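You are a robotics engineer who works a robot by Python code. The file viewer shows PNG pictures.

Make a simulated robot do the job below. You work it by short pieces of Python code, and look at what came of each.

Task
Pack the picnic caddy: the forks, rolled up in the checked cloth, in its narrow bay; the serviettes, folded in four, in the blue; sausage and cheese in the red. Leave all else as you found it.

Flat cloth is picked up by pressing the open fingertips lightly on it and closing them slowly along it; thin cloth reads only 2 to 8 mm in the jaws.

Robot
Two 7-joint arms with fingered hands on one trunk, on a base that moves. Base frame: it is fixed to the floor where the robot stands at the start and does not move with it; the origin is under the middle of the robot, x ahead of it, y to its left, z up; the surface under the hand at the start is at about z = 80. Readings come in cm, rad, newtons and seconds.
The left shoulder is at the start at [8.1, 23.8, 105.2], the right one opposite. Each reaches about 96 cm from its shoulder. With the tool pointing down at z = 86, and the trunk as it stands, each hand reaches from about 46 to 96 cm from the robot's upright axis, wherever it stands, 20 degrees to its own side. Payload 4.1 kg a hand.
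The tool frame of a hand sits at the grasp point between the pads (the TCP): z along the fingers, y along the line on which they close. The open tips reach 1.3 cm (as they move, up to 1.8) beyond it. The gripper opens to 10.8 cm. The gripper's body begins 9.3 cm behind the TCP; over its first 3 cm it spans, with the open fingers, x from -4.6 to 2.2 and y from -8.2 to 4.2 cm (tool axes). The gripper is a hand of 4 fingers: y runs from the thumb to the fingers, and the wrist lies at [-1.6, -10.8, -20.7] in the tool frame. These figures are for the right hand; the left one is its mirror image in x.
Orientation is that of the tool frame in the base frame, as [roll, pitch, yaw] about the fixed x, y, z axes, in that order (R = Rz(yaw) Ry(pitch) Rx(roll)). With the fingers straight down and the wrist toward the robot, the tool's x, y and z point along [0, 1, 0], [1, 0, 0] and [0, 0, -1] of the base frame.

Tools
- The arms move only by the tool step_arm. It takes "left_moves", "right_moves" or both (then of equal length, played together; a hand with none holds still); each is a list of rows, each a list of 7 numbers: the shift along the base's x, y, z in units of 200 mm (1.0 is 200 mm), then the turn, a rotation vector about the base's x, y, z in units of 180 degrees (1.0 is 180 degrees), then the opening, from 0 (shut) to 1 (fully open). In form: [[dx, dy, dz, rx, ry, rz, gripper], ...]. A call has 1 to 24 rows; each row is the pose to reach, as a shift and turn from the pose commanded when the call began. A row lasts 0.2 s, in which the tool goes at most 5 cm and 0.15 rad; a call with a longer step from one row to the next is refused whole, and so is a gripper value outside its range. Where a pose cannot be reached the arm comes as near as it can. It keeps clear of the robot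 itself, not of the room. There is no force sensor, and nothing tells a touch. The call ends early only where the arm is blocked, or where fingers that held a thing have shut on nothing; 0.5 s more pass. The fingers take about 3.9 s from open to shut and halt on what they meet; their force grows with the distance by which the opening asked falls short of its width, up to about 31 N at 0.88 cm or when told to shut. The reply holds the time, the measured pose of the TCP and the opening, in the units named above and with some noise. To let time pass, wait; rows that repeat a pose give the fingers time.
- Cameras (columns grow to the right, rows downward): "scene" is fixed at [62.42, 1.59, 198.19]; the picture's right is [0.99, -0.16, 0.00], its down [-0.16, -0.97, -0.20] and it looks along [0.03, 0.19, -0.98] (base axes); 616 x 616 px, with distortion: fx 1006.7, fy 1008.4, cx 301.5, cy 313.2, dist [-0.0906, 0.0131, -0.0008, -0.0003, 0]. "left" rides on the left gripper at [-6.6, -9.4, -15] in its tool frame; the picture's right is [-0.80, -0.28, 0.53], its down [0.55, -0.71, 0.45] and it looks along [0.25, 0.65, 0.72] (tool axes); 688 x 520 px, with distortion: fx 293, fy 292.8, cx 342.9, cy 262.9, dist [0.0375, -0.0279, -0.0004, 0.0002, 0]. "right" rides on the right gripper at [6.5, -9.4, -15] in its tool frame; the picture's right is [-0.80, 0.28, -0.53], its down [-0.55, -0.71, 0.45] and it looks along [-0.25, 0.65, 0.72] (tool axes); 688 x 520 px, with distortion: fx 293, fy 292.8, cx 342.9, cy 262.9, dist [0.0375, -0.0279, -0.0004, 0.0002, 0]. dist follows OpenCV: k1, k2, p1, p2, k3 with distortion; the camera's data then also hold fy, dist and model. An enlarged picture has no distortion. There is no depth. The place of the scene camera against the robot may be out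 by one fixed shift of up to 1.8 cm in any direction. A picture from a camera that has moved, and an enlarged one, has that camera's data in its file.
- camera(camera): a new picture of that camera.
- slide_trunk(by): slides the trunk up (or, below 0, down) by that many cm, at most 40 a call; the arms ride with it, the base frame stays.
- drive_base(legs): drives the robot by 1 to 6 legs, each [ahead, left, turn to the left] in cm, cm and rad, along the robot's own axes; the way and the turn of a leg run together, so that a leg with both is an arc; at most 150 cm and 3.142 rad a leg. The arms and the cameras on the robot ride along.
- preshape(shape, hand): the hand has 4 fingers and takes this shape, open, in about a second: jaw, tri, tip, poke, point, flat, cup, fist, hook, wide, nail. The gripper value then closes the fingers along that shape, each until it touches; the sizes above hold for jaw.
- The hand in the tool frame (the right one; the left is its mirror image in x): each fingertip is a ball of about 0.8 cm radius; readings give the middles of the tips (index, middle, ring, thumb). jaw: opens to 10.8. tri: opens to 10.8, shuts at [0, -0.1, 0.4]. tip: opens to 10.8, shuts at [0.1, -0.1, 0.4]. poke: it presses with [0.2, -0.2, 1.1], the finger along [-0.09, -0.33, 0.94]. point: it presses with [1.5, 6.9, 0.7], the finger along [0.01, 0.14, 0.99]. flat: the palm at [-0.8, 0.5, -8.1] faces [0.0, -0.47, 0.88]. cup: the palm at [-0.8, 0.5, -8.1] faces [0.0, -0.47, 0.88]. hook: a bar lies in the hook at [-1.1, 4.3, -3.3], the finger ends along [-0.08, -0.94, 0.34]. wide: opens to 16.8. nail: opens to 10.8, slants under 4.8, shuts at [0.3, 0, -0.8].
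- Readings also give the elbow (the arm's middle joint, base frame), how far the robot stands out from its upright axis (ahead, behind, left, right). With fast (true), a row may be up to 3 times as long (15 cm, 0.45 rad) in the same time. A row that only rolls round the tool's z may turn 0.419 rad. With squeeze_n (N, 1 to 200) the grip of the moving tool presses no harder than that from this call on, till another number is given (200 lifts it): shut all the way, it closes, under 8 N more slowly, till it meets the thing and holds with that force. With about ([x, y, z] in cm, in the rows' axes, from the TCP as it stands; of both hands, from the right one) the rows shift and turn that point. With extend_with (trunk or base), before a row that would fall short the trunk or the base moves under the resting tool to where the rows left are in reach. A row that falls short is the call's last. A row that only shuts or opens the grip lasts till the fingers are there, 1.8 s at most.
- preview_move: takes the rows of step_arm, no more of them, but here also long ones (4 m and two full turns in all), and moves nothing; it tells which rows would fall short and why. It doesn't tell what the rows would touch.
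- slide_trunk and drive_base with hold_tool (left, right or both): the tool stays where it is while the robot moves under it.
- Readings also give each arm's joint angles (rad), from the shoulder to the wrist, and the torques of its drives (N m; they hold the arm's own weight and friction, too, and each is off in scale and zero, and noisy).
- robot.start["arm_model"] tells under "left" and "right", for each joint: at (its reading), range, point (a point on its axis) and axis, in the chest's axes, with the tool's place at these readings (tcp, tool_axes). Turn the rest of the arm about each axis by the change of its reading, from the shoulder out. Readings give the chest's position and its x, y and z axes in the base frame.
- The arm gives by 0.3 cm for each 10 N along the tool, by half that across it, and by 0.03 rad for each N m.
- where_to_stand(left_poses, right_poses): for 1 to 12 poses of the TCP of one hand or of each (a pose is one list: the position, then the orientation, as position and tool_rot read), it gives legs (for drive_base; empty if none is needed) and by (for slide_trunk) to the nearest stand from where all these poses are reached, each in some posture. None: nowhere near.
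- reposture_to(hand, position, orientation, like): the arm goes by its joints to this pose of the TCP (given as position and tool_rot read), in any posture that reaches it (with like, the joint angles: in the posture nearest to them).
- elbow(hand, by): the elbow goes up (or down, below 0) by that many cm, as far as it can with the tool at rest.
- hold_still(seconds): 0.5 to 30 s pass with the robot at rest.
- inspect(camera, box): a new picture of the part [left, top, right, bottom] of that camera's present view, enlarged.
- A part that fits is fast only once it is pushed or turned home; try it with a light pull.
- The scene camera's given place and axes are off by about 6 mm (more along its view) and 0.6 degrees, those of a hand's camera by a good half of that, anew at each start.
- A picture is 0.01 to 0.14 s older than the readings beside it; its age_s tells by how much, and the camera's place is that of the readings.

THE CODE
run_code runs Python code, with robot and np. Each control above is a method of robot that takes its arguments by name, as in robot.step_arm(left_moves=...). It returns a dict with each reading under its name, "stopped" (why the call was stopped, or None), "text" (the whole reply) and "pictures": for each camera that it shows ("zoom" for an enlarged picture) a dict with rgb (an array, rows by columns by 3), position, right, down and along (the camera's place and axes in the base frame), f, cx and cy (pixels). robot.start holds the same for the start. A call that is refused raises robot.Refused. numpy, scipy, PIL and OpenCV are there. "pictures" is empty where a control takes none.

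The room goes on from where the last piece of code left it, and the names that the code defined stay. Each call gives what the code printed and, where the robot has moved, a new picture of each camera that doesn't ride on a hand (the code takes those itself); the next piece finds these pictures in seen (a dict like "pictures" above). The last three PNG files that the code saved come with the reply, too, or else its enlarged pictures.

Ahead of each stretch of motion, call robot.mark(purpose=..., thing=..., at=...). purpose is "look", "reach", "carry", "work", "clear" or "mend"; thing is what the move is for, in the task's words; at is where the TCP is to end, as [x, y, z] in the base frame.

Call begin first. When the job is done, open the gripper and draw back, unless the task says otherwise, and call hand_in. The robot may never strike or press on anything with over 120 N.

Request:
begin()

```text
The code runs in /workdir/runs/start0.
time: 0.0
left_position: [55.48, 38.4, 93.48]
left_tool_rot: [-3.14, 0.004, 1.572]
left_finger_gap: 10.75
left_shape: jaw
left_fingertips: [[-0.89, 6.16, 0.42], [1.06, 6.2, 0.4], [2.86, 6.2, -0.04], [0.71, -6.11, 0.19]]
left_joint angles: [0.508, 1.079, -0.009, 2.302, 1.04, -1.796, 0.777]
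left_joint torques: [14.53, 13.15, 7.88, 1.5, -1.15, 0.65, 0.02]
left_elbow: [24.1, 56.1, 91.9]
right_position: [55.32, -9.89, 95.46]
right_tool_rot: [-3.14, 0.002, 1.571]
right_finger_gap: 10.79
right_shape: jaw
right_fingertips: [[0.95, 6.1, 0.41], [-1.03, 6.2, 0.42], [-2.82, 6.2, 0.01], [-0.67, -6.1, 0.2]]
right_joint angles: [1.457, 0.958, -0.942, 2.028, -1.979, 1.672, -1.843]
right_joint torques: [27.86, 9.82, 16.32, -3.0, 0.23, -0.1, -0.14]
right_elbow: [41.0, -44.3, 111.5]
trunk travel left (down, up): [-55.6, 38.4]
robot x, y, heading: [0.0, 0.16, -0.002]
stands out: [64.0, 29.0, 65.0, 52.0]
chest position: [0.4, 0.09, 104.93]
chest axes: [[1.0, 0.0, -0.0038], [0.0, 1.0, -0.0009], [0.0038, 0.0009, 1.0]]
at 0 s; pictures: scene
```

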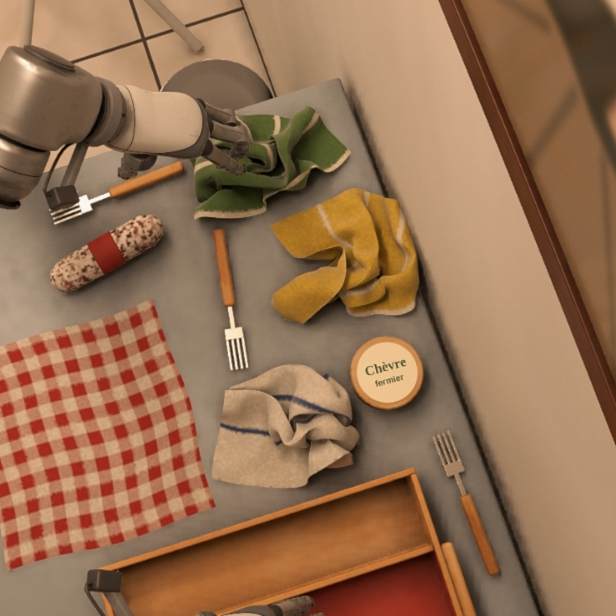

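```python
import numpy as np, cv2, os
from PIL import Image
print(robot.start.keys())
for k,v in robot.start.items():
    if k not in ('pictures',): print(k, v)
P={}
for c in ['scene','left','right']:
    r=robot.camera(camera=c)
    p=r['pictures'][c]; P[c]=p
    print(c,{k:v for k,v in p.items() if k!='rgb'})
    Image.fromarray(p['rgb']).resize((p['rgb'].shape[1]*2,p['rgb'].shape[0]*2),Image.LANCZOS).save(f'{c}0.png')
print(os.getcwd())
```

```text
dict_keys(['stopped', 'text', 'time', 'left_position', 'left_tool_rot', 'left_finger_gap', 'left_shape', 'left_fingertips', 'left_joint angles', 'left_joint torques', 'left_elbow', 'right_position', 'right_tool_rot', 'right_finger_gap', 'right_shape', 'right_fingertips', 'right_joint angles', 'right_joint torques', 'right_elbow', 'trunk travel left (down, up)', 'robot x, y, heading', 'stands out', 'chest position', 'chest axes', 'pictures', 'arm_model'])
stopped None
text time: 0.0
left_position: [55.48, 38.4, 93.48]
left_tool_rot: [-3.14, 0.004, 1.572]
left_finger_gap: 10.75
left_shape: jaw
left_fingertips: [[-0.89, 6.16, 0.42], [1.06, 6.2, 0.4], [2.86, 6.2, -0.04], [0.71, -6.11, 0.19]]
left_joint angles: [0.508, 1.079, -0.009, 2.302, 1.04, -1.796, 0.777]
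left_joint torques: [14.53, 13.15, 7.88, 1.5, -1.15, 0.65, 0.02]
left_elbow: [24.1, 56.1, 91.9]
right_position: [55.32, -9.89, 95.46]
right_tool_rot: [-3.14, 0.002, 1.571]
right_finger_gap: 10.79
right_shape: jaw
right_fingertips: [[0.95, 6.1, 0.41], [-1.03, 6.2, 0.42], [-2.82, 6.2, 0.01], [-0.67, -6.1, 0.2]]
right_joint angles: [1.457, 0.958, -0.942, 2.028, -1.979, 1.672, -1.843]
right_joint torques: [27.86, 9.82, 16.32, -3.0, 0.23, -0.1, -0.14]
right_elbow: [41.0, -44.3, 111.5]
trunk travel left (down, up): [-55.6, 38.4]
robot x, y, heading: [0.0, 0.16, -0.002]
stands out: [64.0, 29.0, 65.0, 52.0]
chest position: [0.4, 0.09, 104.93]
chest axes: [[1.0, 0.0, -0.0038], [0.0, 1.0, -0.0009], [0.0038, 0.0009, 1.0]]
time 0.0
left_position [55.48, 38.4, 93.48]
left_tool_rot [-3.14, 0.004, 1.572]
left_finger_gap 10.75
left_shape jaw
left_fingertips [[-0.89, 6.16, 0.42], [1.06, 6.2, 0.4], [2.86, 6.2, -0.04], [0.71, -6.11, 0.19]]
left_joint angles [0.508, 1.079, -0.009, 2.302, 1.04, -1.796, 0.777]
left_joint torques [14.53, 13.15, 7.88, 1.5, -1.15, 0.65, 0.02]
left_elbow [24.1, 56.1, 91.9]
right_position [55.32, -9.89, 95.46]
right_tool_rot [-3.14, 0.002, 1.571]
right_finger_gap 10.79
right_shape jaw
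right_fingertips [[0.95, 6.1, 0.41], [-1.03, 6.2, 0.42], [-2.82, 6.2, 0.01], [-0.67, -6.1, 0.2]]
right_joint angles [1.457, 0.958, -0.942, 2.028, -1.979, 1.672, -1.843]
right_joint torques [27.86, 9.82, 16.32, -3.0, 0.23, -0.1, -0.14]
right_elbow [41.0, -44.3, 111.5]
trunk travel left (down, up) [-55.6, 38.4]
robot x, y, heading [0.0, 0.16, -0.002]
stands out [64.0, 29.0, 65.0, 52.0]
chest position [0.4, 0.09, 104.93]
chest axes [[1.0, 0.0, -0.0038], [0.0, 1.0, -0.0009], [0.0038, 0.0009, 1.0]]
arm_model {'left': {'at': [0.50789, 1.07826, -0.00873, 2.30279, 1.03952, -1.79682, 0.77615], 'range': [[-1.15192, 2.96706], [-0.40143, 2.56563], [-2.56563, 2.56563], [0.03491, 2.51327], [-2.86234, 2.86234], [-2.00713, 2.00713], [-3.00197, 3.00197]], 'point': [[6.6, 16.47, 0.07], [7.66, 23.75, 0.34], [11.65, 33.57, -4.08], [23.74, 56.01, -12.94], [30.82, 50.51, -6.53], [43.84, 39.86, 9.7], [47.17, 39.86, 5.33]], 'axis': [[0.0011, -0.9551, -0.2964], [0.872, -0.1441, 0.4678], [-0.3478, -0.8549, 0.3849], [0.3369, -0.4971, -0.7996], [-0.4184, 0.6817, -0.6002], [-0.5565, -0.7146, -0.4238], [-0.6058, -0.0001, 0.7956]], 'slides': [False, False, False, False, False, False, False], 'tcp': [54.76, 38.24, -10.94], 'tool_axes': [[-0.0012, 1.0, -0.0009], [1.0, 0.0012, 0.005], [0.005, -0.0009, -1.0]]}, 'right': {'at': [1.45787, 0.95784, -0.94161, 2.0279, -1.9792, 1.67185, -1.84377], 'range': [[-1.15192, 2.96706], [-0.40143, 2.56563], [-2.56563, 2.56563], [0.03491, 2.51327], [-2.86234, 2.86234], [-2.00713, 2.00713], [-3.00197, 3.00197]], 'point': [[6.6, -16.66, 0.04], [8.76, -23.45, 1.89], [17.78, -30.46, 3.01], [40.6, -44.41, 6.64], [45.21, -34.95, 9.93], [43.64, -11.68, 11.58], [46.98, -11.68, 7.21]], 'axis': [[-0.0011, -0.9556, 0.2947], [-0.1091, -0.2928, -0.9499], [0.7859, -0.6106, 0.0979], [-0.2699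, -0.1963, 0.9427], [0.1524, 0.958, 0.2431], [-0.7654, 0.27, -0.5842], [0.6067, -0.0001, -0.7949]], 'slides': [False, False, False, False, False, False, False], 'tcp': [54.59, -10.06, -9.05], 'tool_axes': [[0.0004, 1.0, 0.0002], [1.0, -0.0004, 0.0061], [0.0061, 0.0002, -1.0]]}}
scene {'position': array([ 62.42,   1.59, 198.19]), 'right': array([ 0.9871, -0.1604,  0.    ]), 'down': array([-0.1573, -0.9681, -0.195 ]), 'along': array([ 0.0313,  0.1925, -0.9808]), 'f': 1006.7, 'cx': 301.5, 'cy': 313.2, 'fy': 1008.4, 'dist': array([-0.0906,  0.0131, -0.0008, -0.0003,  0.    ]), 'model': 'radial', 'age_s': 0.021}
left {'position': array([ 46.23,  31.93, 108.46]), 'right': array([-0.2835, -0.7996, -0.5293]), 'down': array([-0.7071,  0.5472, -0.4478]), 'along': array([ 0.6477,  0.2474, -0.7206]), 'f': 293.0, 'cx': 342.9, 'cy': 262.9, 'fy': 292.8, 'dist': array([ 0.0375, -0.0279, -0.0004,  0.0002,  0.    ]), 'model': 'radial', 'age_s': 0.026}
right {'position': array([ 46.05,  -3.39, 110.48]), 'right': array([ 0.283 , -0.797 ,  0.5336]), 'down': array([-0.7067, -0.5494, -0.4458]), 'along': array([ 0.6485, -0.2508, -0.7187]), 'f': 293.0, 'cx': 342.9, 'cy': 262.9, 'fy': 292.8, 'dist': array([ 0.0375, -0.0279, -0.0004,  0.0002,  0.    ]), 'model': 'radial', 'age_s': 0.015}
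/workdir/runs/start0
at 0 s; pictures: scene0.png, left0.png, right0.png
```

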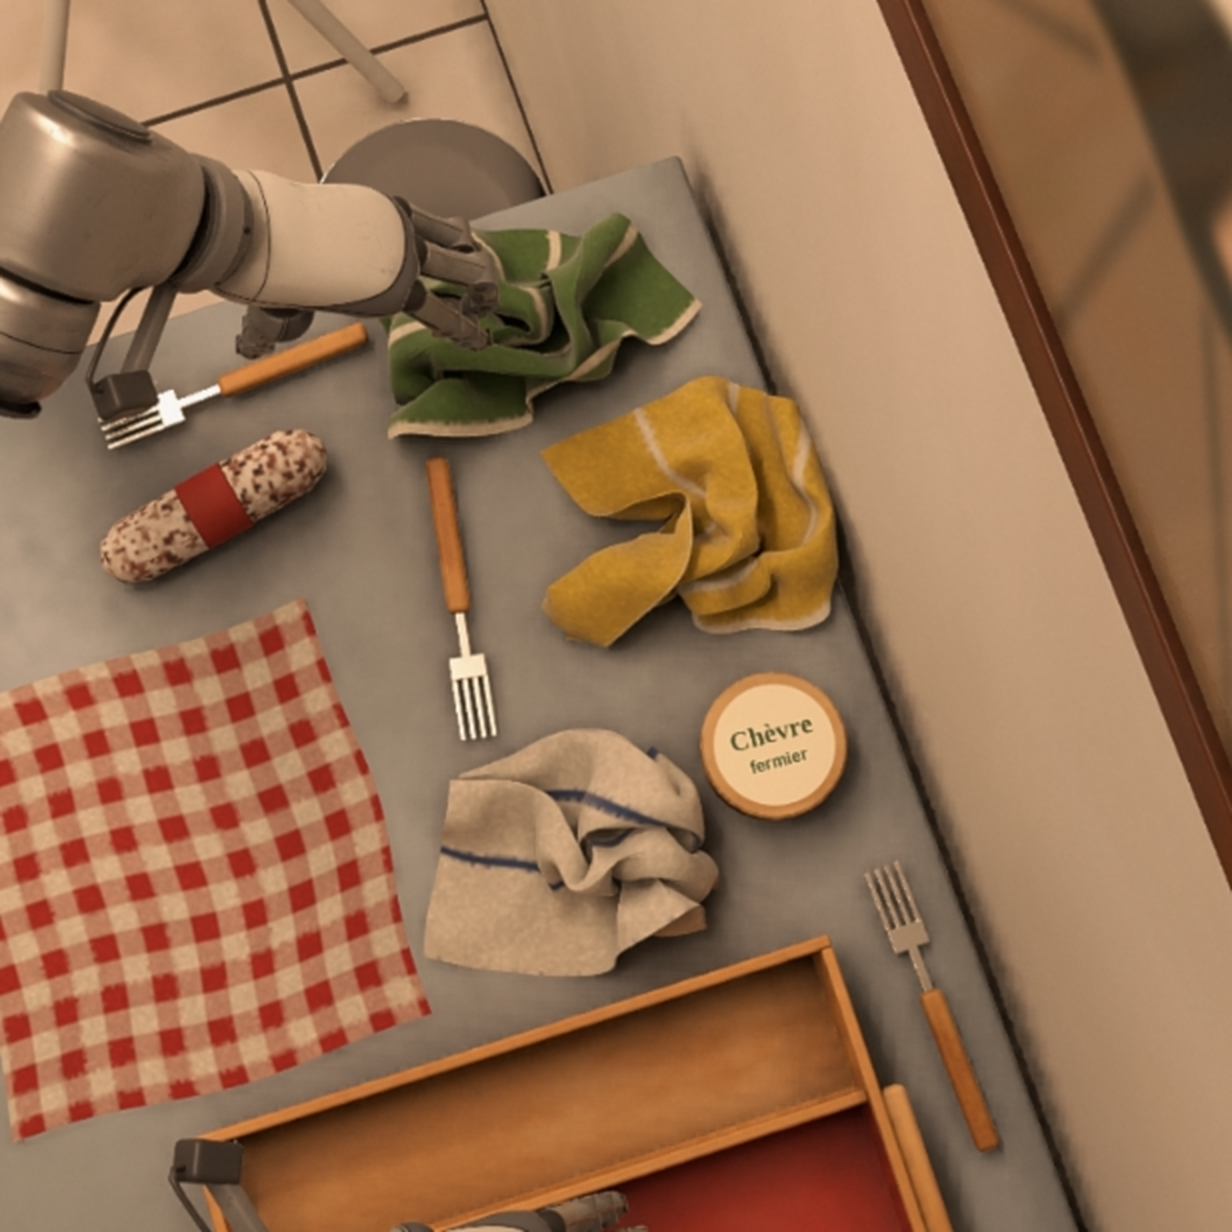

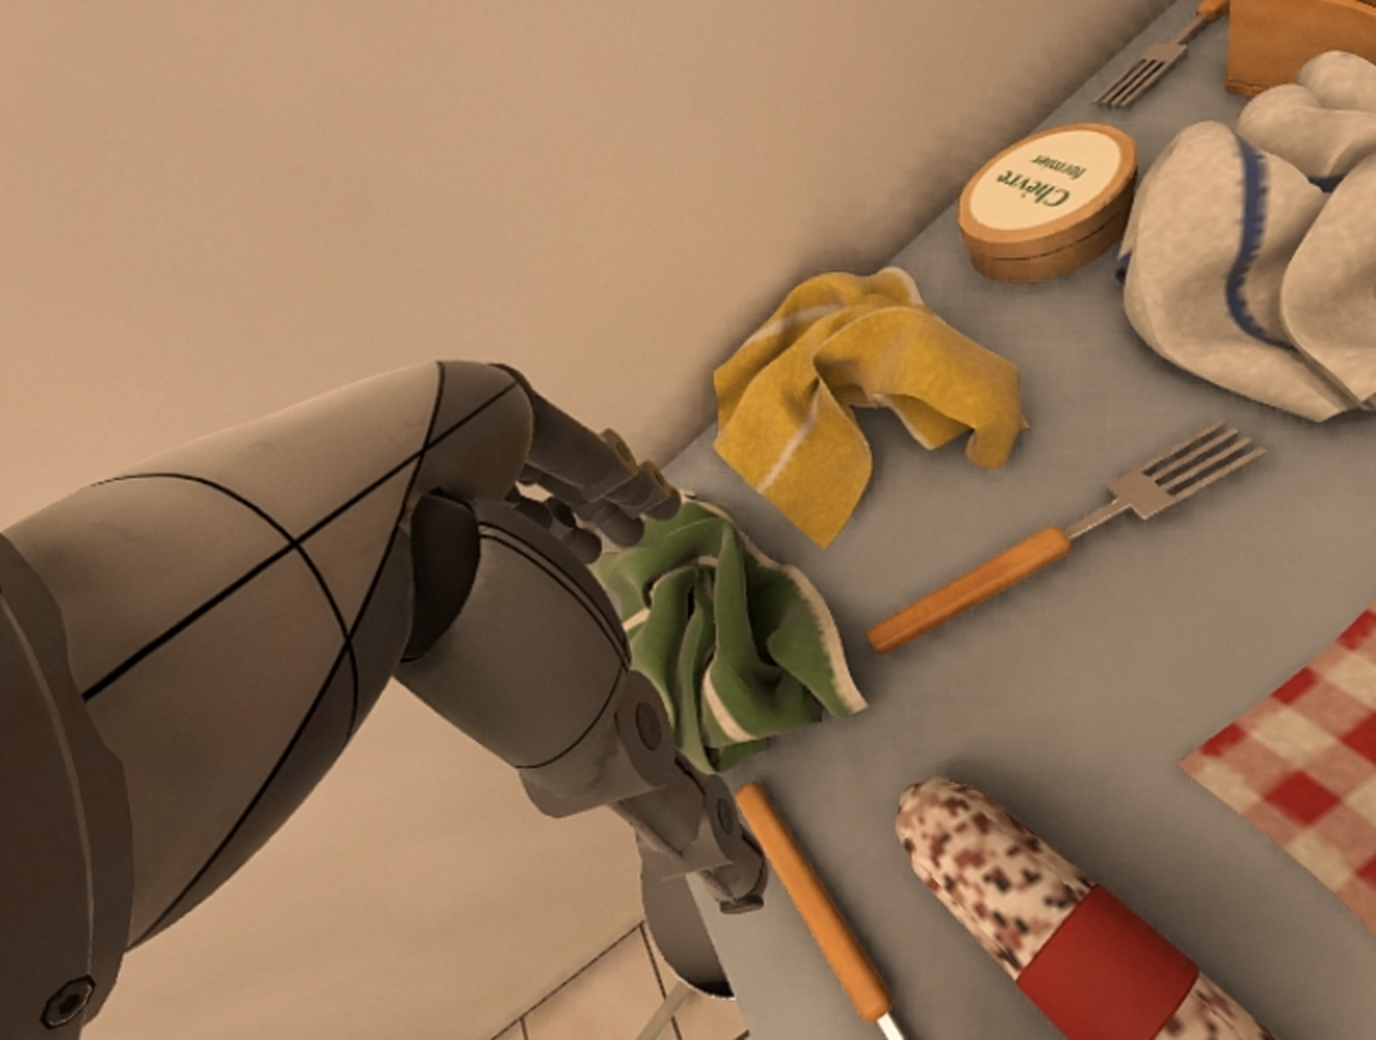

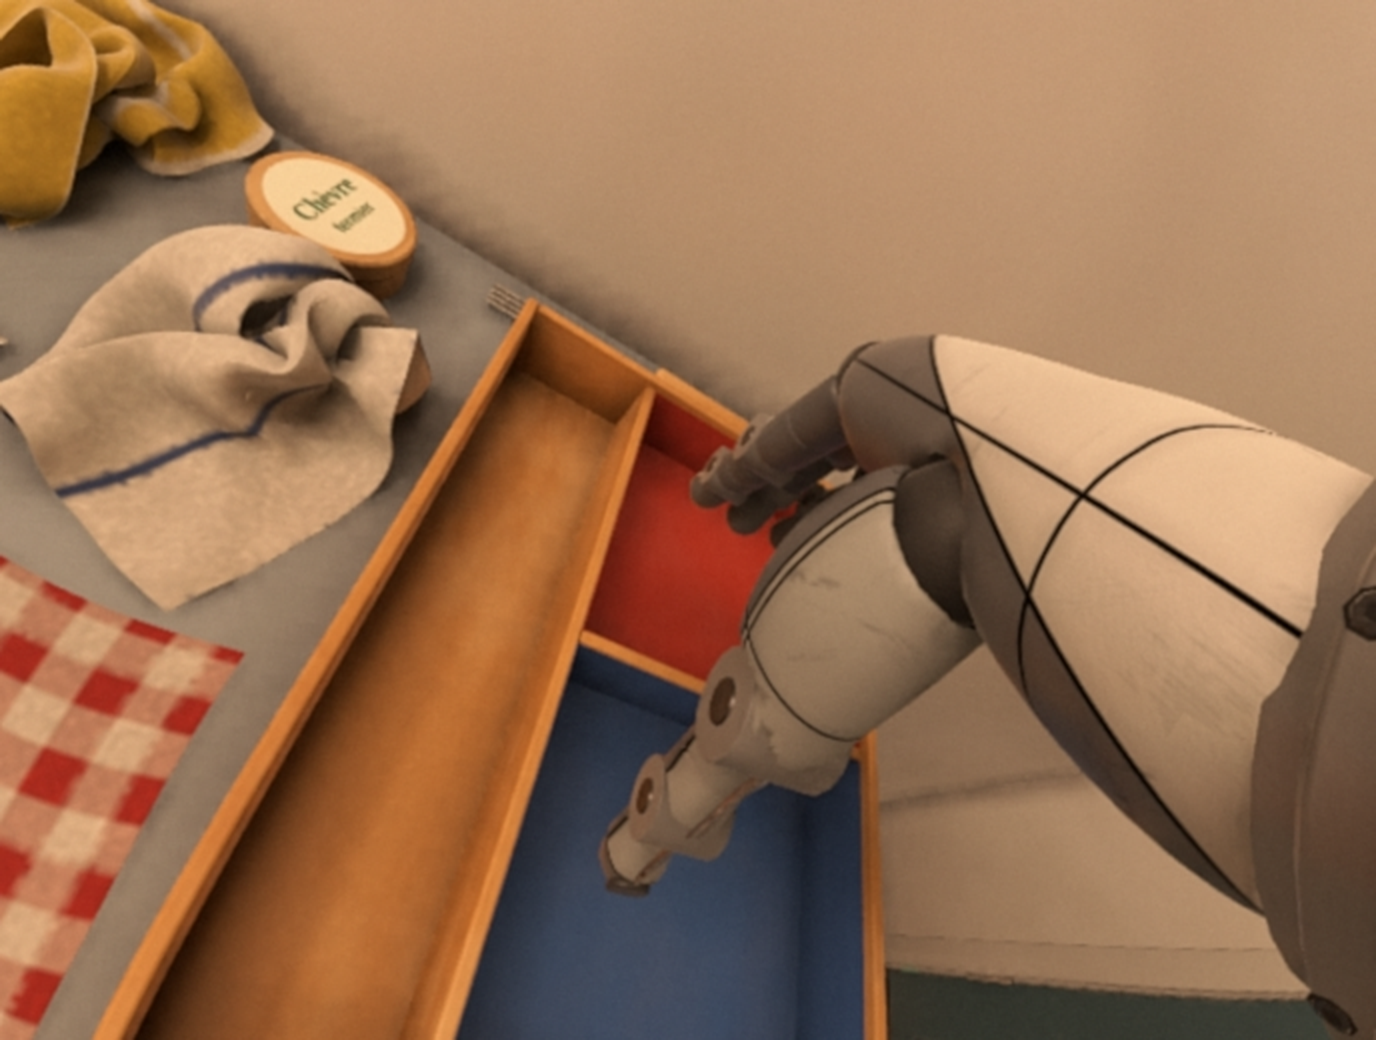

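```python
from scipy.spatial.transform import Rotation as Rot
def camR(p): return np.array([p['right'],p['down'],p['along']],float)
def Kd(p):
    K=np.array([[p['f'],0,p['cx']],[0,p.get('fy',p['f']),p['cy']],[0,0,1]],float)
    d=np.array(p.get('dist',np.zeros(5)),float)
    return K,d
def proj(p,X):
    X=np.asarray(X,float); sh=X.shape[:-1]
    Xc=(X.reshape(-1,3)-np.array(p['position']))@camR(p).T
    K,d=Kd(p)
    x=Xc[:,0]/Xc[:,2]; y=Xc[:,1]/Xc[:,2]; r2=x*x+y*y
    rad=1+d[0]*r2+d[1]*r2**2+d[4]*r2**3
    xd=x*rad+2*d[2]*x*y+d[3]*(r2+2*x*x); yd=y*rad+d[2]*(r2+2*y*y)+2*d[3]*x*y
    uv=np.stack([K[0,0]*xd+K[0,2],K[1,1]*yd+K[1,2]],1)
    uv[(Xc[:,2]<=0.5)|(r2>2.8)]=-1e4
    return uv.reshape(sh+(2,))
def ray(p,uv):
    K,d=Kd(p)
    n=cv2.undistortPointsIter(np.array(uv,float).reshape(-1,1,2),K,d,None,None,(cv2.TERM_CRITERIA_COUNT,50,0)).reshape(-1,2)
    v=np.c_[n,np.ones(len(n))]@camR(p)
    return v/np.linalg.norm(v,axis=1,keepdims=True)
def onz(p,uv,z):
    v=ray(p,uv); o=np.array(p['position'])
    t=(z-o[2])/v[:,2]
    r=o+v*t[:,None]
    return r[0] if np.ndim(uv)==1 else r
def tri(obs):
    A=np.zeros((3,3));b=np.zeros(3);L=[]
    for p,uv in obs:
        v=ray(p,uv)[0];o=np.array(p['position']);M=np.eye(3)-np.outer(v,v);A+=M;b+=M@o;L.append((M,o))
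    X=np.linalg.solve(A,b)
    return X,[round(float(np.linalg.norm(M@(X-o))),2) for M,o in L]
def top(p,z=80,xr=(20,100),yr=(-45,60),s=10,grid=5):
    # picture: x up, y to the left
    xs=np.arange(xr[1],xr[0],-1/s); ys=np.arange(yr[1],yr[0],-1/s)
    Y,X=np.meshgrid(ys,xs)
    uv=proj(p,np.stack([X,Y,np.full_like(X,z)],-1)).astype(np.float32)
    im=cv2.remap(p['rgb'],uv[...,0],uv[...,1],cv2.INTER_CUBIC)
    im=np.ascontiguousarray(im)
    if grid:
        ov=im.copy()
        for x in range(int(np.ceil(xr[0]/grid)*grid),int(xr[1])+1,grid):
            r=int(round((xr[1]-x)*s)); cv2.line(ov,(0,r),(im.shape[1],r),(0,255,255),1)
        for y in range(int(np.ceil(yr[0]/grid)*grid),int(yr[1])+1,grid):
            c=int(round((yr[1]-y)*s)); cv2.line(ov,(c,0),(c,im.shape[0]),(0,255,255),1)
        im=cv2.addWeighted(ov,0.3,im,0.7,0)
        for x in range(int(np.ceil(xr[0]/grid)*grid),int(xr[1])+1,grid):
            r=int(round((xr[1]-x)*s)); cv2.putText(im,str(x),(2,r-2),0,0.45,(255,255,255),1)
        for y in range(int(np.ceil(yr[0]/grid)*grid),int(yr[1])+1,grid):
            c=int(round((yr[1]-y)*s)); cv2.putText(im,str(y),(c+2,12),0,0.45,(255,255,255),1)
    return im
def save(im,n): Image.fromarray(im).save(n)
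for c in P: save(top(P[c]),f'top_{c}.png')
```

```text
at 0 s; pictures: top_scene.png, top_left.png, top_right.png
```

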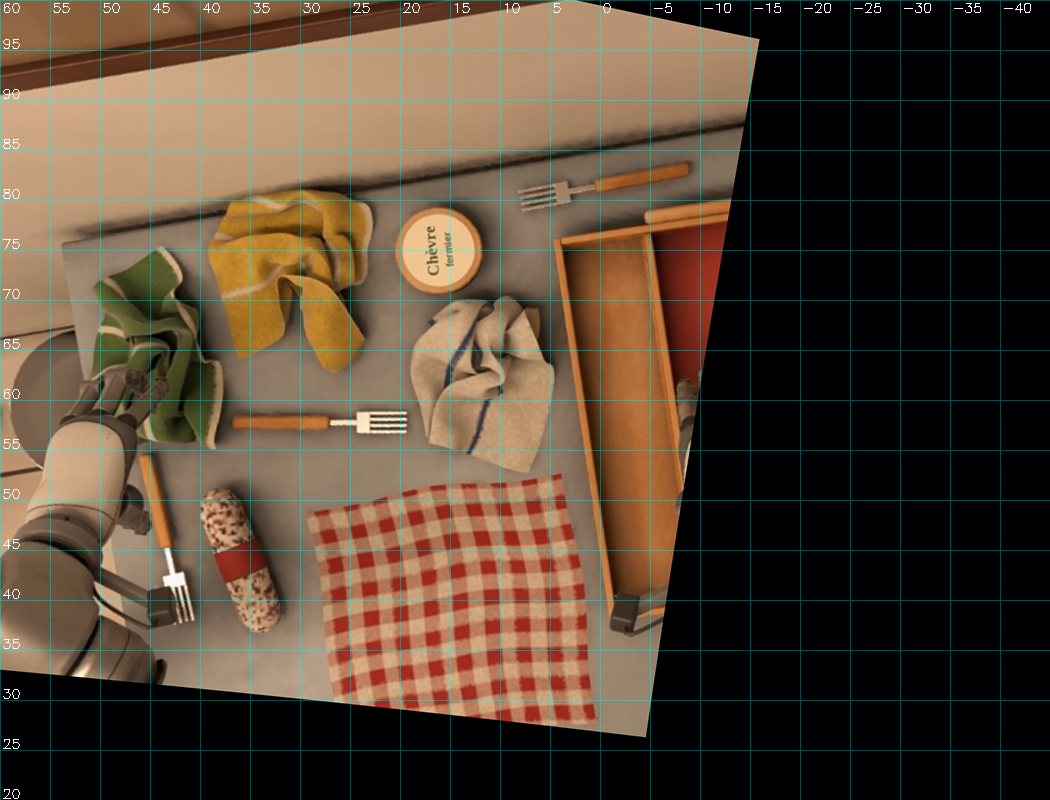

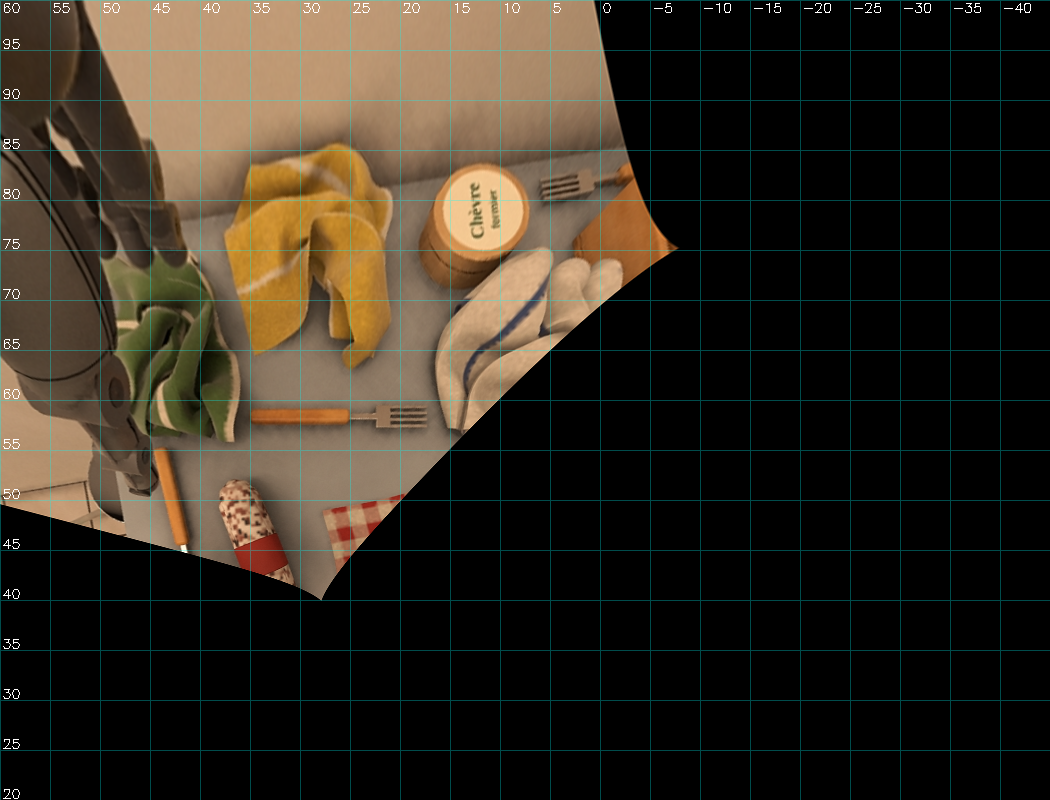

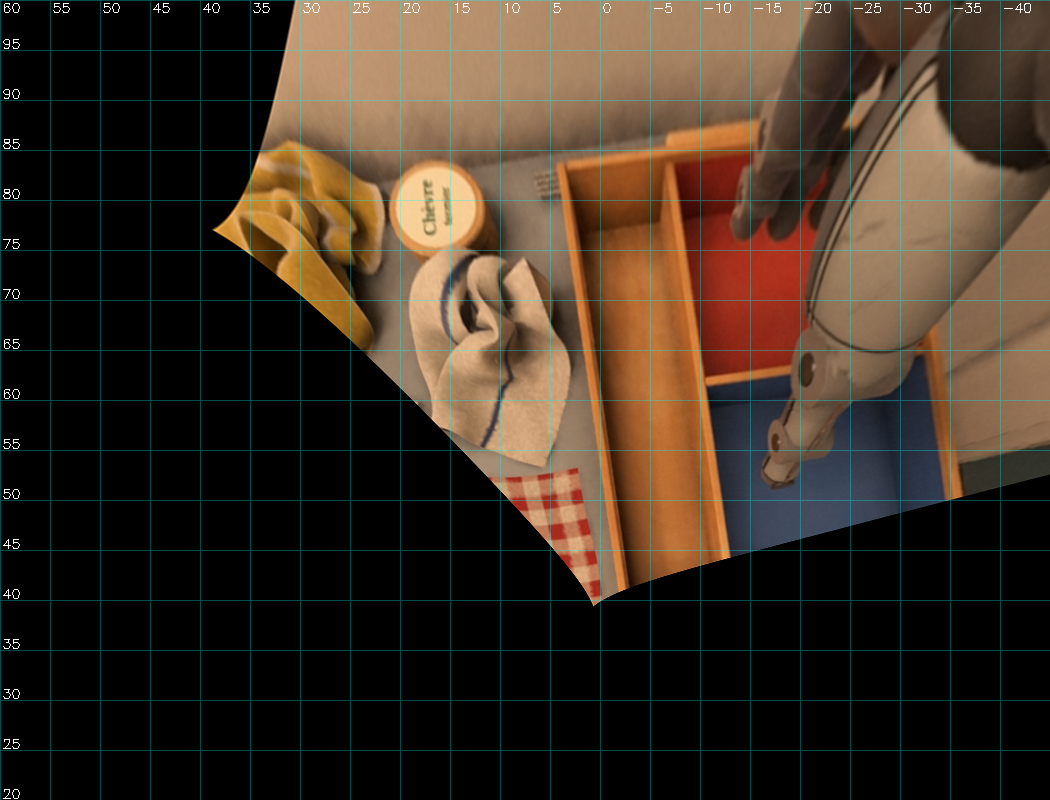

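```python
Z={}
for n,b in {'green':[180,80,360,260],'yellow':[255,165,435,345],'white':[195,335,375,515]}.items():
    r=robot.inspect(camera='scene',box=b); p=r['pictures']['zoom']; Z[n]=p
    print(n,p['rgb'].shape,{k:v for k,v in p.items() if k!='rgb'})
    save(p['rgb'],f'z_{n}.png')
```

```text
green (616, 616, 3) {'position': array([ 62.42,   1.59, 198.19]), 'right': array([ 0.9871, -0.1604,  0.    ]), 'down': array([-0.1573, -0.9681, -0.195 ]), 'along': array([ 0.0313,  0.1925, -0.9808]), 'f': 3426.5, 'cx': 415.9, 'cy': 796.6, 'age_s': 0.021}
yellow (616, 616, 3) {'position': array([ 62.42,   1.59, 198.19]), 'right': array([ 0.9871, -0.1604,  0.    ]), 'down': array([-0.1573, -0.9681, -0.195 ]), 'along': array([ 0.0313,  0.1925, -0.9808]), 'f': 3434.4, 'cx': 158.7, 'cy': 506.8, 'age_s': 0.021}
white (616, 616, 3) {'position': array([ 62.42,   1.59, 198.19]), 'right': array([ 0.9871, -0.1604,  0.    ]), 'down': array([-0.1573, -0.9681, -0.195 ]), 'along': array([ 0.0313,  0.1925, -0.9808]), 'f': 3429.7, 'cx': 364.4, 'cy': -74.0, 'age_s': 0.021}
at 0 s; pictures: z_green.png, z_yellow.png, z_white.png
```

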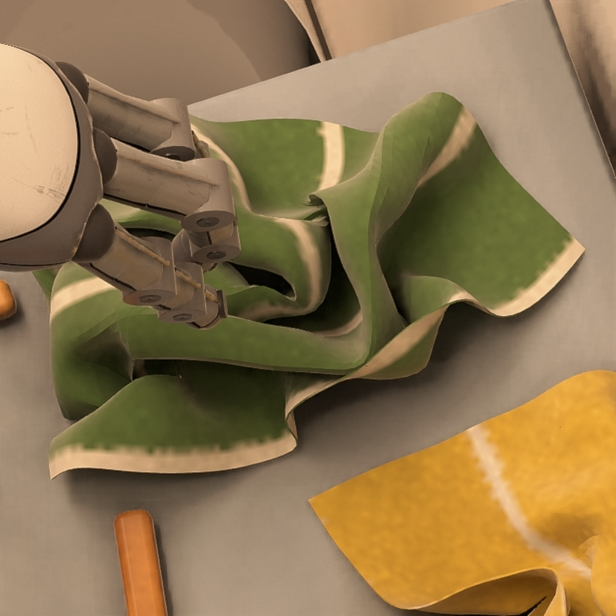

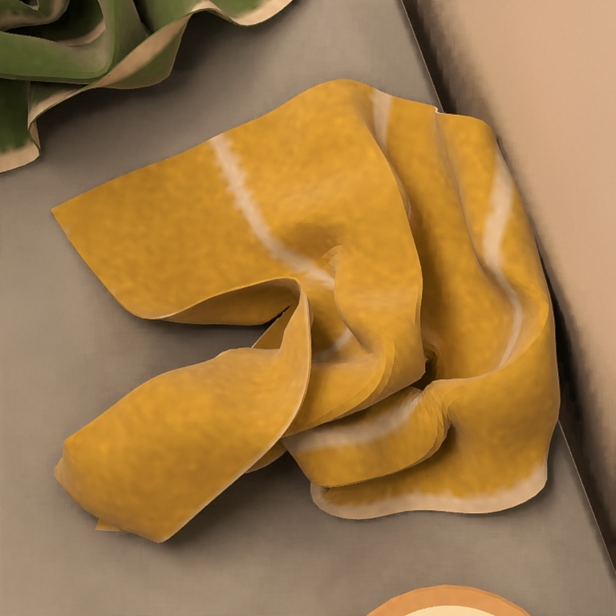

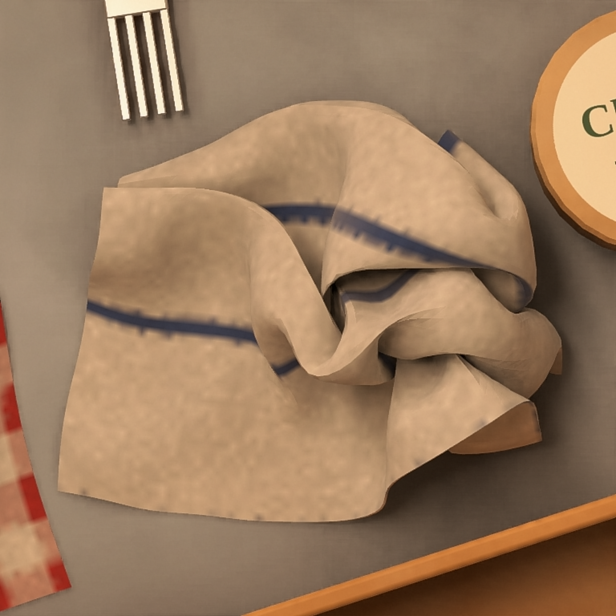

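```python
import datetime
def zoom(c,b,n=None):
    p=robot.inspect(camera=c,box=b)['pictures']['zoom']
    if n: save(p['rgb'],n)
    return p
Z['s1']=zoom('scene',[340,330,560,550],'a.png')
Z['l1']=zoom('left',[460,0,688,172],'b.png')
Z['r1']=zoom('right',[110,50,410,276],'c.png')
for k in ['s1','l1','r1']: print(Z[k]['rgb'].shape)
```

```text
(616, 616, 3)
(516, 688, 3)
(516, 688, 3)
at 0 s; pictures: a.png, b.png, c.png
```

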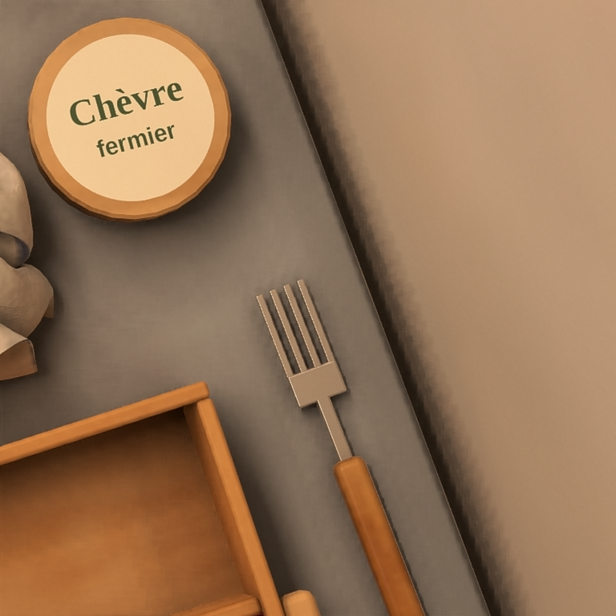

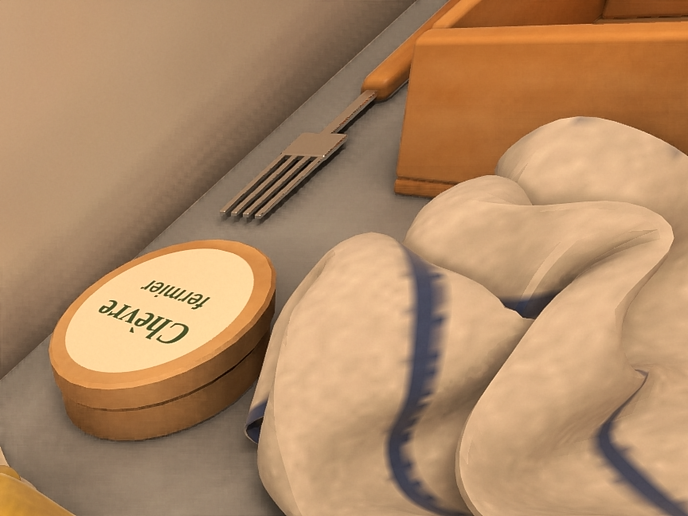

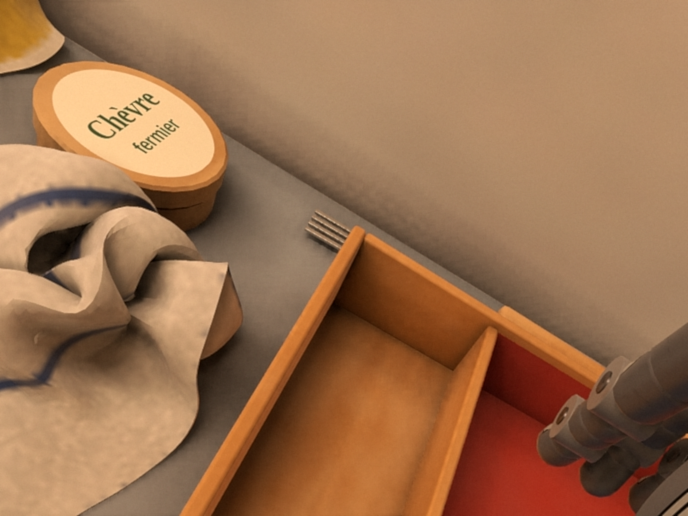

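```python
F={'cheese_e':{'s1':(122,88),'l1':(147,338),'r1':(119,106)},
   'tineN':{'s1':(259,296),'l1':(258,218),'r1':(306,230)},
   'tineF':{'s1':(301,280),'l1':(222,211),'r1':(316,211)},
   'cadcorner':{'s1':(205,382),'l1':(418,31),'r1':(356,227)}}
for n,o in F.items():
    X,e=tri([(Z[k],uv) for k,uv in o.items() if k!='s1'])
    print(n,X.round(2),e,'scene at that z',onz(Z['s1'],o['s1'],X[2]).round(2))
Z['s2']=zoom('scene',[30,140,290,400],'a.png')
Z['l2']=zoom('left',[350,190,688,445],'b.png')
Z['r2']=zoom('right',[0,150,240,330],'c.png')
```

```text
cheese_e [74.8  14.98 83.39] [0.67, 0.67] scene at that z [74.58 16.98 83.39]
tineN [79.76  5.94 80.31] [0.19, 0.19] scene at that z [79.05  7.74 80.31]
tineF [81.6   6.31 80.47] [0.18, 0.18] scene at that z [80.9   8.11 80.47]
cadcorner [75.99  2.63 86.08] [0.05, 0.05] scene at that z [75.47  4.43 86.08]
at 0 s; pictures: a.png, b.png, c.png
```

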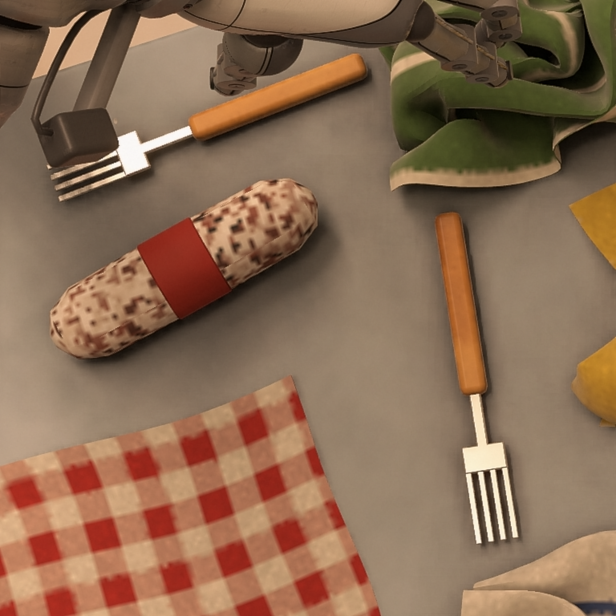

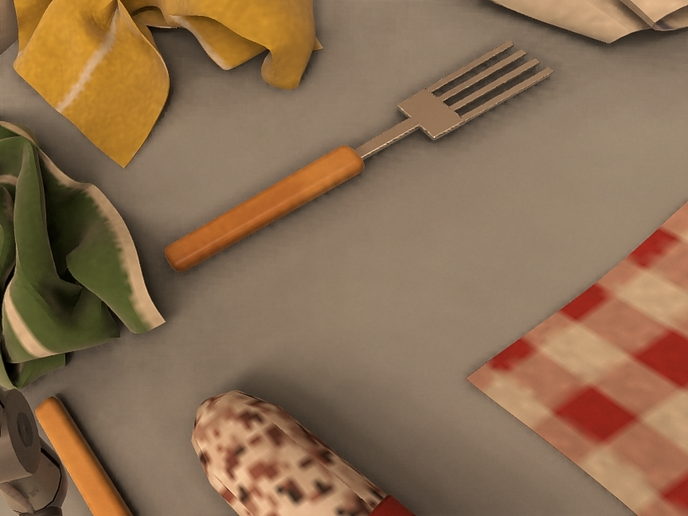

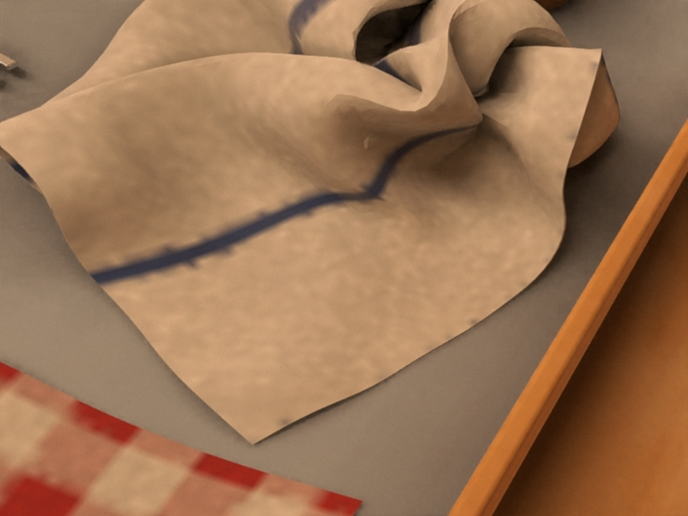

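```python
from scipy.optimize import least_squares
F.update({
 'chkFL':{'s2':(293,376),'l2':(467,379)},
 'grnC':{'s2':(391,190),'l2':(164,322)},
 'yelC':{'s2':(569,207),'l2':(124,167)},
 'mtN':{'s2':(478,543),'l2':(551,70),'r2':(15,65)},
 'mtF':{'s2':(517,537),'l2':(511,42)},
 'mhN':{'s2':(463,447),'l2':(434,138)},
 'mhF':{'s2':(503,442),'l2':(398,106)},
 'whC':{'white':(58,490),'r2':(254,443)},
 'chkFR':{'white':(71,587),'r2':(361,501)},
 'whD':{'white':(531,401),'r2':(601,49)},
})
CAM={k:('scene' if k[0] in 'sgyw' else 'left' if k[0]=='l' else 'right') for k in Z}
def corr(p,d):
    # d: shift (3, in camera axes), rotation (3, rad in camera axes)
    q=dict(p); R=camR(p)
    q['position']=np.array(p['position'])+d[:3]@R
    R2=Rot.from_rotvec(d[3:]).as_matrix().T@R
    q['right'],q['down'],q['along']=R2
    return q
CI={'scene':0,'left':1,'right':2}
def bundle(F,extra=None,verbose=True):
    names=list(F)
    X0=[tri([(Z[k],uv) for k,uv in F[n].items()])[0] for n in names]
    x0=np.r_[np.zeros(18),np.ravel(X0)]
    sig=np.r_[[1.1,1.1,1.3],[.008]*3,[.25]*3,[.0045]*3,[.25]*3,[.0045]*3]
    def res(x):
        D=x[:18].reshape(3,6);X=x[18:].reshape(-1,3);r=[]
        C={k:corr(Z[k],D[CI[CAM[k]]]) for k in {k for n in names for k in F[n]}}
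        for i,n in enumerate(names):
            for k,uv in F[n].items():
                r+=list((proj(C[k],X[i])-np.array(uv))/1.5)
        r+=list(x[:18]/sig)
        if extra: r+=list(extra(dict(zip(names,X)),D))
        return np.array(r)
    s=least_squares(res,x0,loss='soft_l1')
    D=s.x[:18].reshape(3,6);X=dict(zip(names,s.x[18:].reshape(-1,3)))
    if verbose:
        print(D.round(4))
        for n in names: print(n,X[n].round(2),{k:(proj(corr(Z[k],D[CI[CAM[k]]]),X[n])-uv).round(1).tolist() for k,uv in F[n].items()})
    return D,X
def ex(X,D): return [(X['chkFL'][2]-X['chkFR'][2])/.1,(X['tineN'][2]-X['mtN'][2])/.1,(X['tineF'][2]-X['mtF'][2])/.1,(X['tineN'][2]-X['tineF'][2])/.1]
D,X=bundle(F,ex)
```

```text
[[-8.250e-02  3.667e-01  2.827e-01 -8.500e-03  6.500e-03 -1.100e-03]
 [ 8.600e-03 -5.610e-02  5.612e-01  1.400e-03 -2.000e-04  2.200e-03]
 [ 3.850e-02  5.930e-02 -5.487e-01  2.100e-03  1.000e-04 -2.990e-02]]
cheese_e [74.99 15.62 82.94] {'s1': [-1.4, -0.0], 'l1': [-17.4, -1.4], 'r1': [0.1, 3.2]}
tineN [79.5   6.34 80.21] {'s1': [0.0, -0.5], 'l1': [0.8, -0.6], 'r1': [-0.1, -1.3]}
tineF [81.36  6.7  80.28] {'s1': [0.1, -0.2], 'l1': [0.4, 0.8], 'r1': [0.8, -0.1]}
cadcorner [75.9   3.06 85.9 ] {'s1': [0.1, 0.4], 'l1': [0.5, 0.8], 'r1': [0.4, -2.2]}
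chkFL [49.33 27.88 78.9 ] {'s2': [2.2, 3.7], 'l2': [-0.6, 2.2]}
grnC [55.74 36.48 81.12] {'s2': [0.2, -1.1], 'l2': [0.9, -0.1]}
yelC [64.62 34.49 79.96] {'s2': [0.1, -1.4], 'l2': [1.6, -0.2]}
mtN [58.1  17.43 80.24] {'s2': [15.2, 6.0], 'l2': [-3.1, -14.2], 'r2': [-6.9, 13.6]}
mtF [59.39 17.83 80.3 ] {'s2': [0.3, 0.1], 'l2': [0.1, 0.3]}
mhN [57.37 22.77 80.41] {'s2': [-0.1, 0.1], 'l2': [-0.1, -0.0]}
mhF [59.43 22.74 80.35] {'s2': [0.4, -0.5], 'l2': [0.5, 0.1]}
whC [53.1   5.82 77.86] {'white': [-0.4, -0.4], 'r2': [0.4, 0.0]}
chkFR [53.11  2.35 78.81] {'white': [-0.8, 3.7], 'r2': [-0.5, -9.6]}
whD [69.31  5.96 84.75] {'white': [-0.7, -1.6], 'r2': [2.3, 0.5]}
at 0 s; pictures: none, as the robot has not moved
```

```python
F['cheese_e']['l1']=(132,336)
del F['mtN']['r2']
F['mtF']['r2']=(15,65)
D,X=bundle(F,ex)
def crop(p,c,r=60,k=5):
    im=p['rgb'];x,y=int(c[0]),int(c[1])
    im=cv2.copyMakeBorder(im,r,r,r,r,cv2.BORDER_CONSTANT)
    return cv2.resize(im[y:y+2*r,x:x+2*r],None,fx=k,fy=k,interpolation=cv2.INTER_CUBIC)
save(np.hstack([crop(Z['s1'],(122,88),40),crop(Z['l1'],(132,336),40),crop(Z['r1'],(119,106),40)]),'a.png')
```

```text
[[ 3.700e-02  9.933e-01 -5.605e-01 -4.100e-03  4.200e-03 -2.000e-04]
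 [ 2.200e-03 -7.060e-02  6.180e-02  4.100e-03 -4.000e-04  1.300e-03]
 [-7.680e-02  2.080e-02 -7.420e-02  3.000e-04 -2.600e-03 -6.100e-03]]
cheese_e [74.87 15.36 83.43] {'s1': [0.1, 0.8], 'l1': [-2.9, -2.4], 'r1': [-6.2, 3.9]}
tineN [79.33  6.11 80.64] {'s1': [0.2, -0.1], 'l1': [0.4, -1.0], 'r1': [-1.0, -0.6]}
tineF [81.2   6.46 80.72] {'s1': [0.4, 0.3], 'l1': [0.1, 0.5], 'r1': [-0.3, 0.1]}
cadcorner [75.72  2.8  86.31] {'s1': [-0.3, 0.5], 'l1': [0.3, 0.9], 'r1': [1.0, -2.7]}
chkFL [49.07 27.78 80.15] {'s2': [-0.4, 0.2], 'l2': [-0.2, -0.2]}
grnC [55.51 36.35 81.52] {'s2': [0.0, -0.1], 'l2': [0.1, -0.0]}
yelC [64.42 34.36 80.34] {'s2': [0.1, -0.7], 'l2': [0.7, -0.1]}
mtN [57.23 17.68 80.68] {'s2': [1.1, -0.1], 'l2': [0.4, 0.7]}
mtF [59.13 17.66 80.72] {'s2': [-0.5, 0.0], 'l2': [0.0, 0.4], 'r2': [0.3, -0.3]}
mhN [57.13 22.6  80.81] {'s2': [-0.4, 0.5], 'l2': [-0.4, -0.1]}
mhF [59.2  22.57 80.75] {'s2': [0.1, -0.1], 'l2': [0.1, 0.0]}
whC [53.04  5.5  80.24] {'white': [0.5, 0.5], 'r2': [-0.5, -0.0]}
chkFR [52.99  2.25 80.16] {'white': [0.0, -0.1], 'r2': [0.1, 0.1]}
whD [69.11  5.71 85.38] {'white': [-0.7, -1.6], 'r2': [2.1, 0.4]}
at 0 s; pictures: a.png
```

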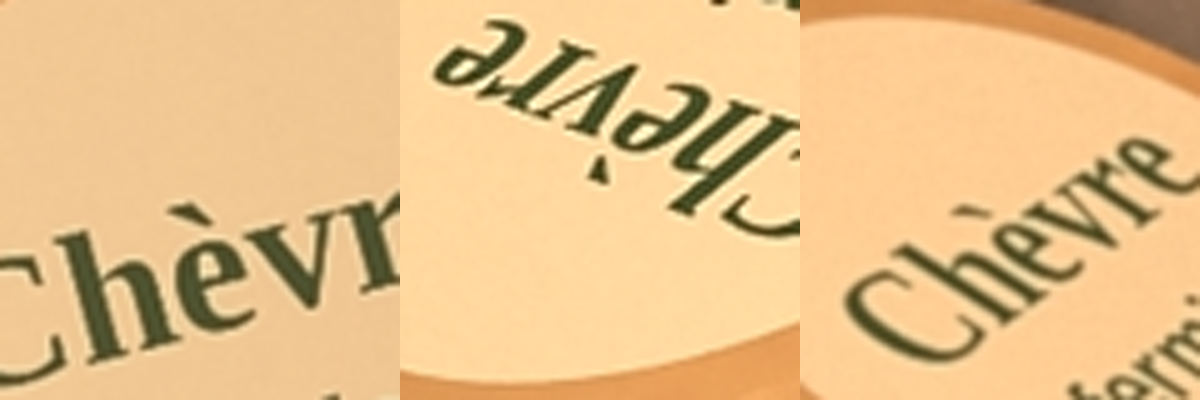

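```python
F['cheese_e']={'s1':(121,90.5),'l1':(131.6,330),'r1':(114,108)}
D,X=bundle(F,ex)
def C(p,c): return corr(p,D[CI[c]])
def shot(c):
    return C(robot.camera(camera=c)['pictures'][c],c)
def zm(c,b,n=None):
    p=C(robot.inspect(camera=c,box=[int(v) for v in b])['pictures']['zoom'],c)
    if n: save(p['rgb'],n)
    return p
s3=zm('scene',[380,410,586,616],'a.png')
s4=zm('scene',[0,20,280,300],'b.png')
save(top(C(P['scene'],'scene'),z=80.3,s=13,xr=(22,92),yr=(-20,56)),'c.png')
```

```text
[[-5.200e-03  8.916e-01 -5.351e-01 -4.800e-03  4.400e-03 -4.000e-04]
 [ 6.100e-03 -7.220e-02  8.070e-02  4.300e-03 -2.000e-04  1.200e-03]
 [-6.860e-02  2.270e-02 -9.180e-02  7.000e-04 -2.900e-03 -4.900e-03]]
cheese_e [74.79 15.29 83.64] {'s1': [0.1, -0.0], 'l1': [-0.4, -0.7], 'r1': [-0.7, 0.9]}
tineN [79.32  6.12 80.68] {'s1': [0.1, -0.0], 'l1': [0.2, -1.3], 'r1': [-1.3, -0.5]}
tineF [81.19  6.48 80.75] {'s1': [0.3, 0.4], 'l1': [-0.1, 0.2], 'r1': [-0.6, 0.2]}
cadcorner [75.71  2.82 86.33] {'s1': [-0.3, 0.8], 'l1': [0.2, 0.8], 'r1': [0.6, -2.5]}
chkFL [49.07 27.78 80.21] {'s2': [-0.3, 0.1], 'l2': [-0.1, -0.1]}
grnC [55.5  36.33 81.58] {'s2': [-0.0, 0.1], 'l2': [-0.0, 0.0]}
yelC [64.41 34.35 80.38] {'s2': [0.1, -0.5], 'l2': [0.6, -0.1]}
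mtN [57.23 17.69 80.72] {'s2': [1.1, -0.1], 'l2': [0.4, 0.7]}
mtF [59.14 17.67 80.77] {'s2': [-0.4, -0.0], 'l2': [-0.1, 0.1], 'r2': [0.2, 0.0]}
mhN [57.13 22.61 80.84] {'s2': [-0.4, 0.5], 'l2': [-0.4, -0.1]}
mhF [59.19 22.58 80.79] {'s2': [0.1, -0.1], 'l2': [0.1, 0.0]}
whC [53.04  5.52 80.3 ] {'white': [0.5, 0.5], 'r2': [-0.5, -0.0]}
chkFR [52.99  2.27 80.21] {'white': [-0.0, -0.2], 'r2': [0.1, 0.1]}
whD [69.1   5.73 85.42] {'white': [-0.6, -1.4], 'r2': [1.8, 0.4]}
at 0 s; pictures: a.png, b.png, c.png
```

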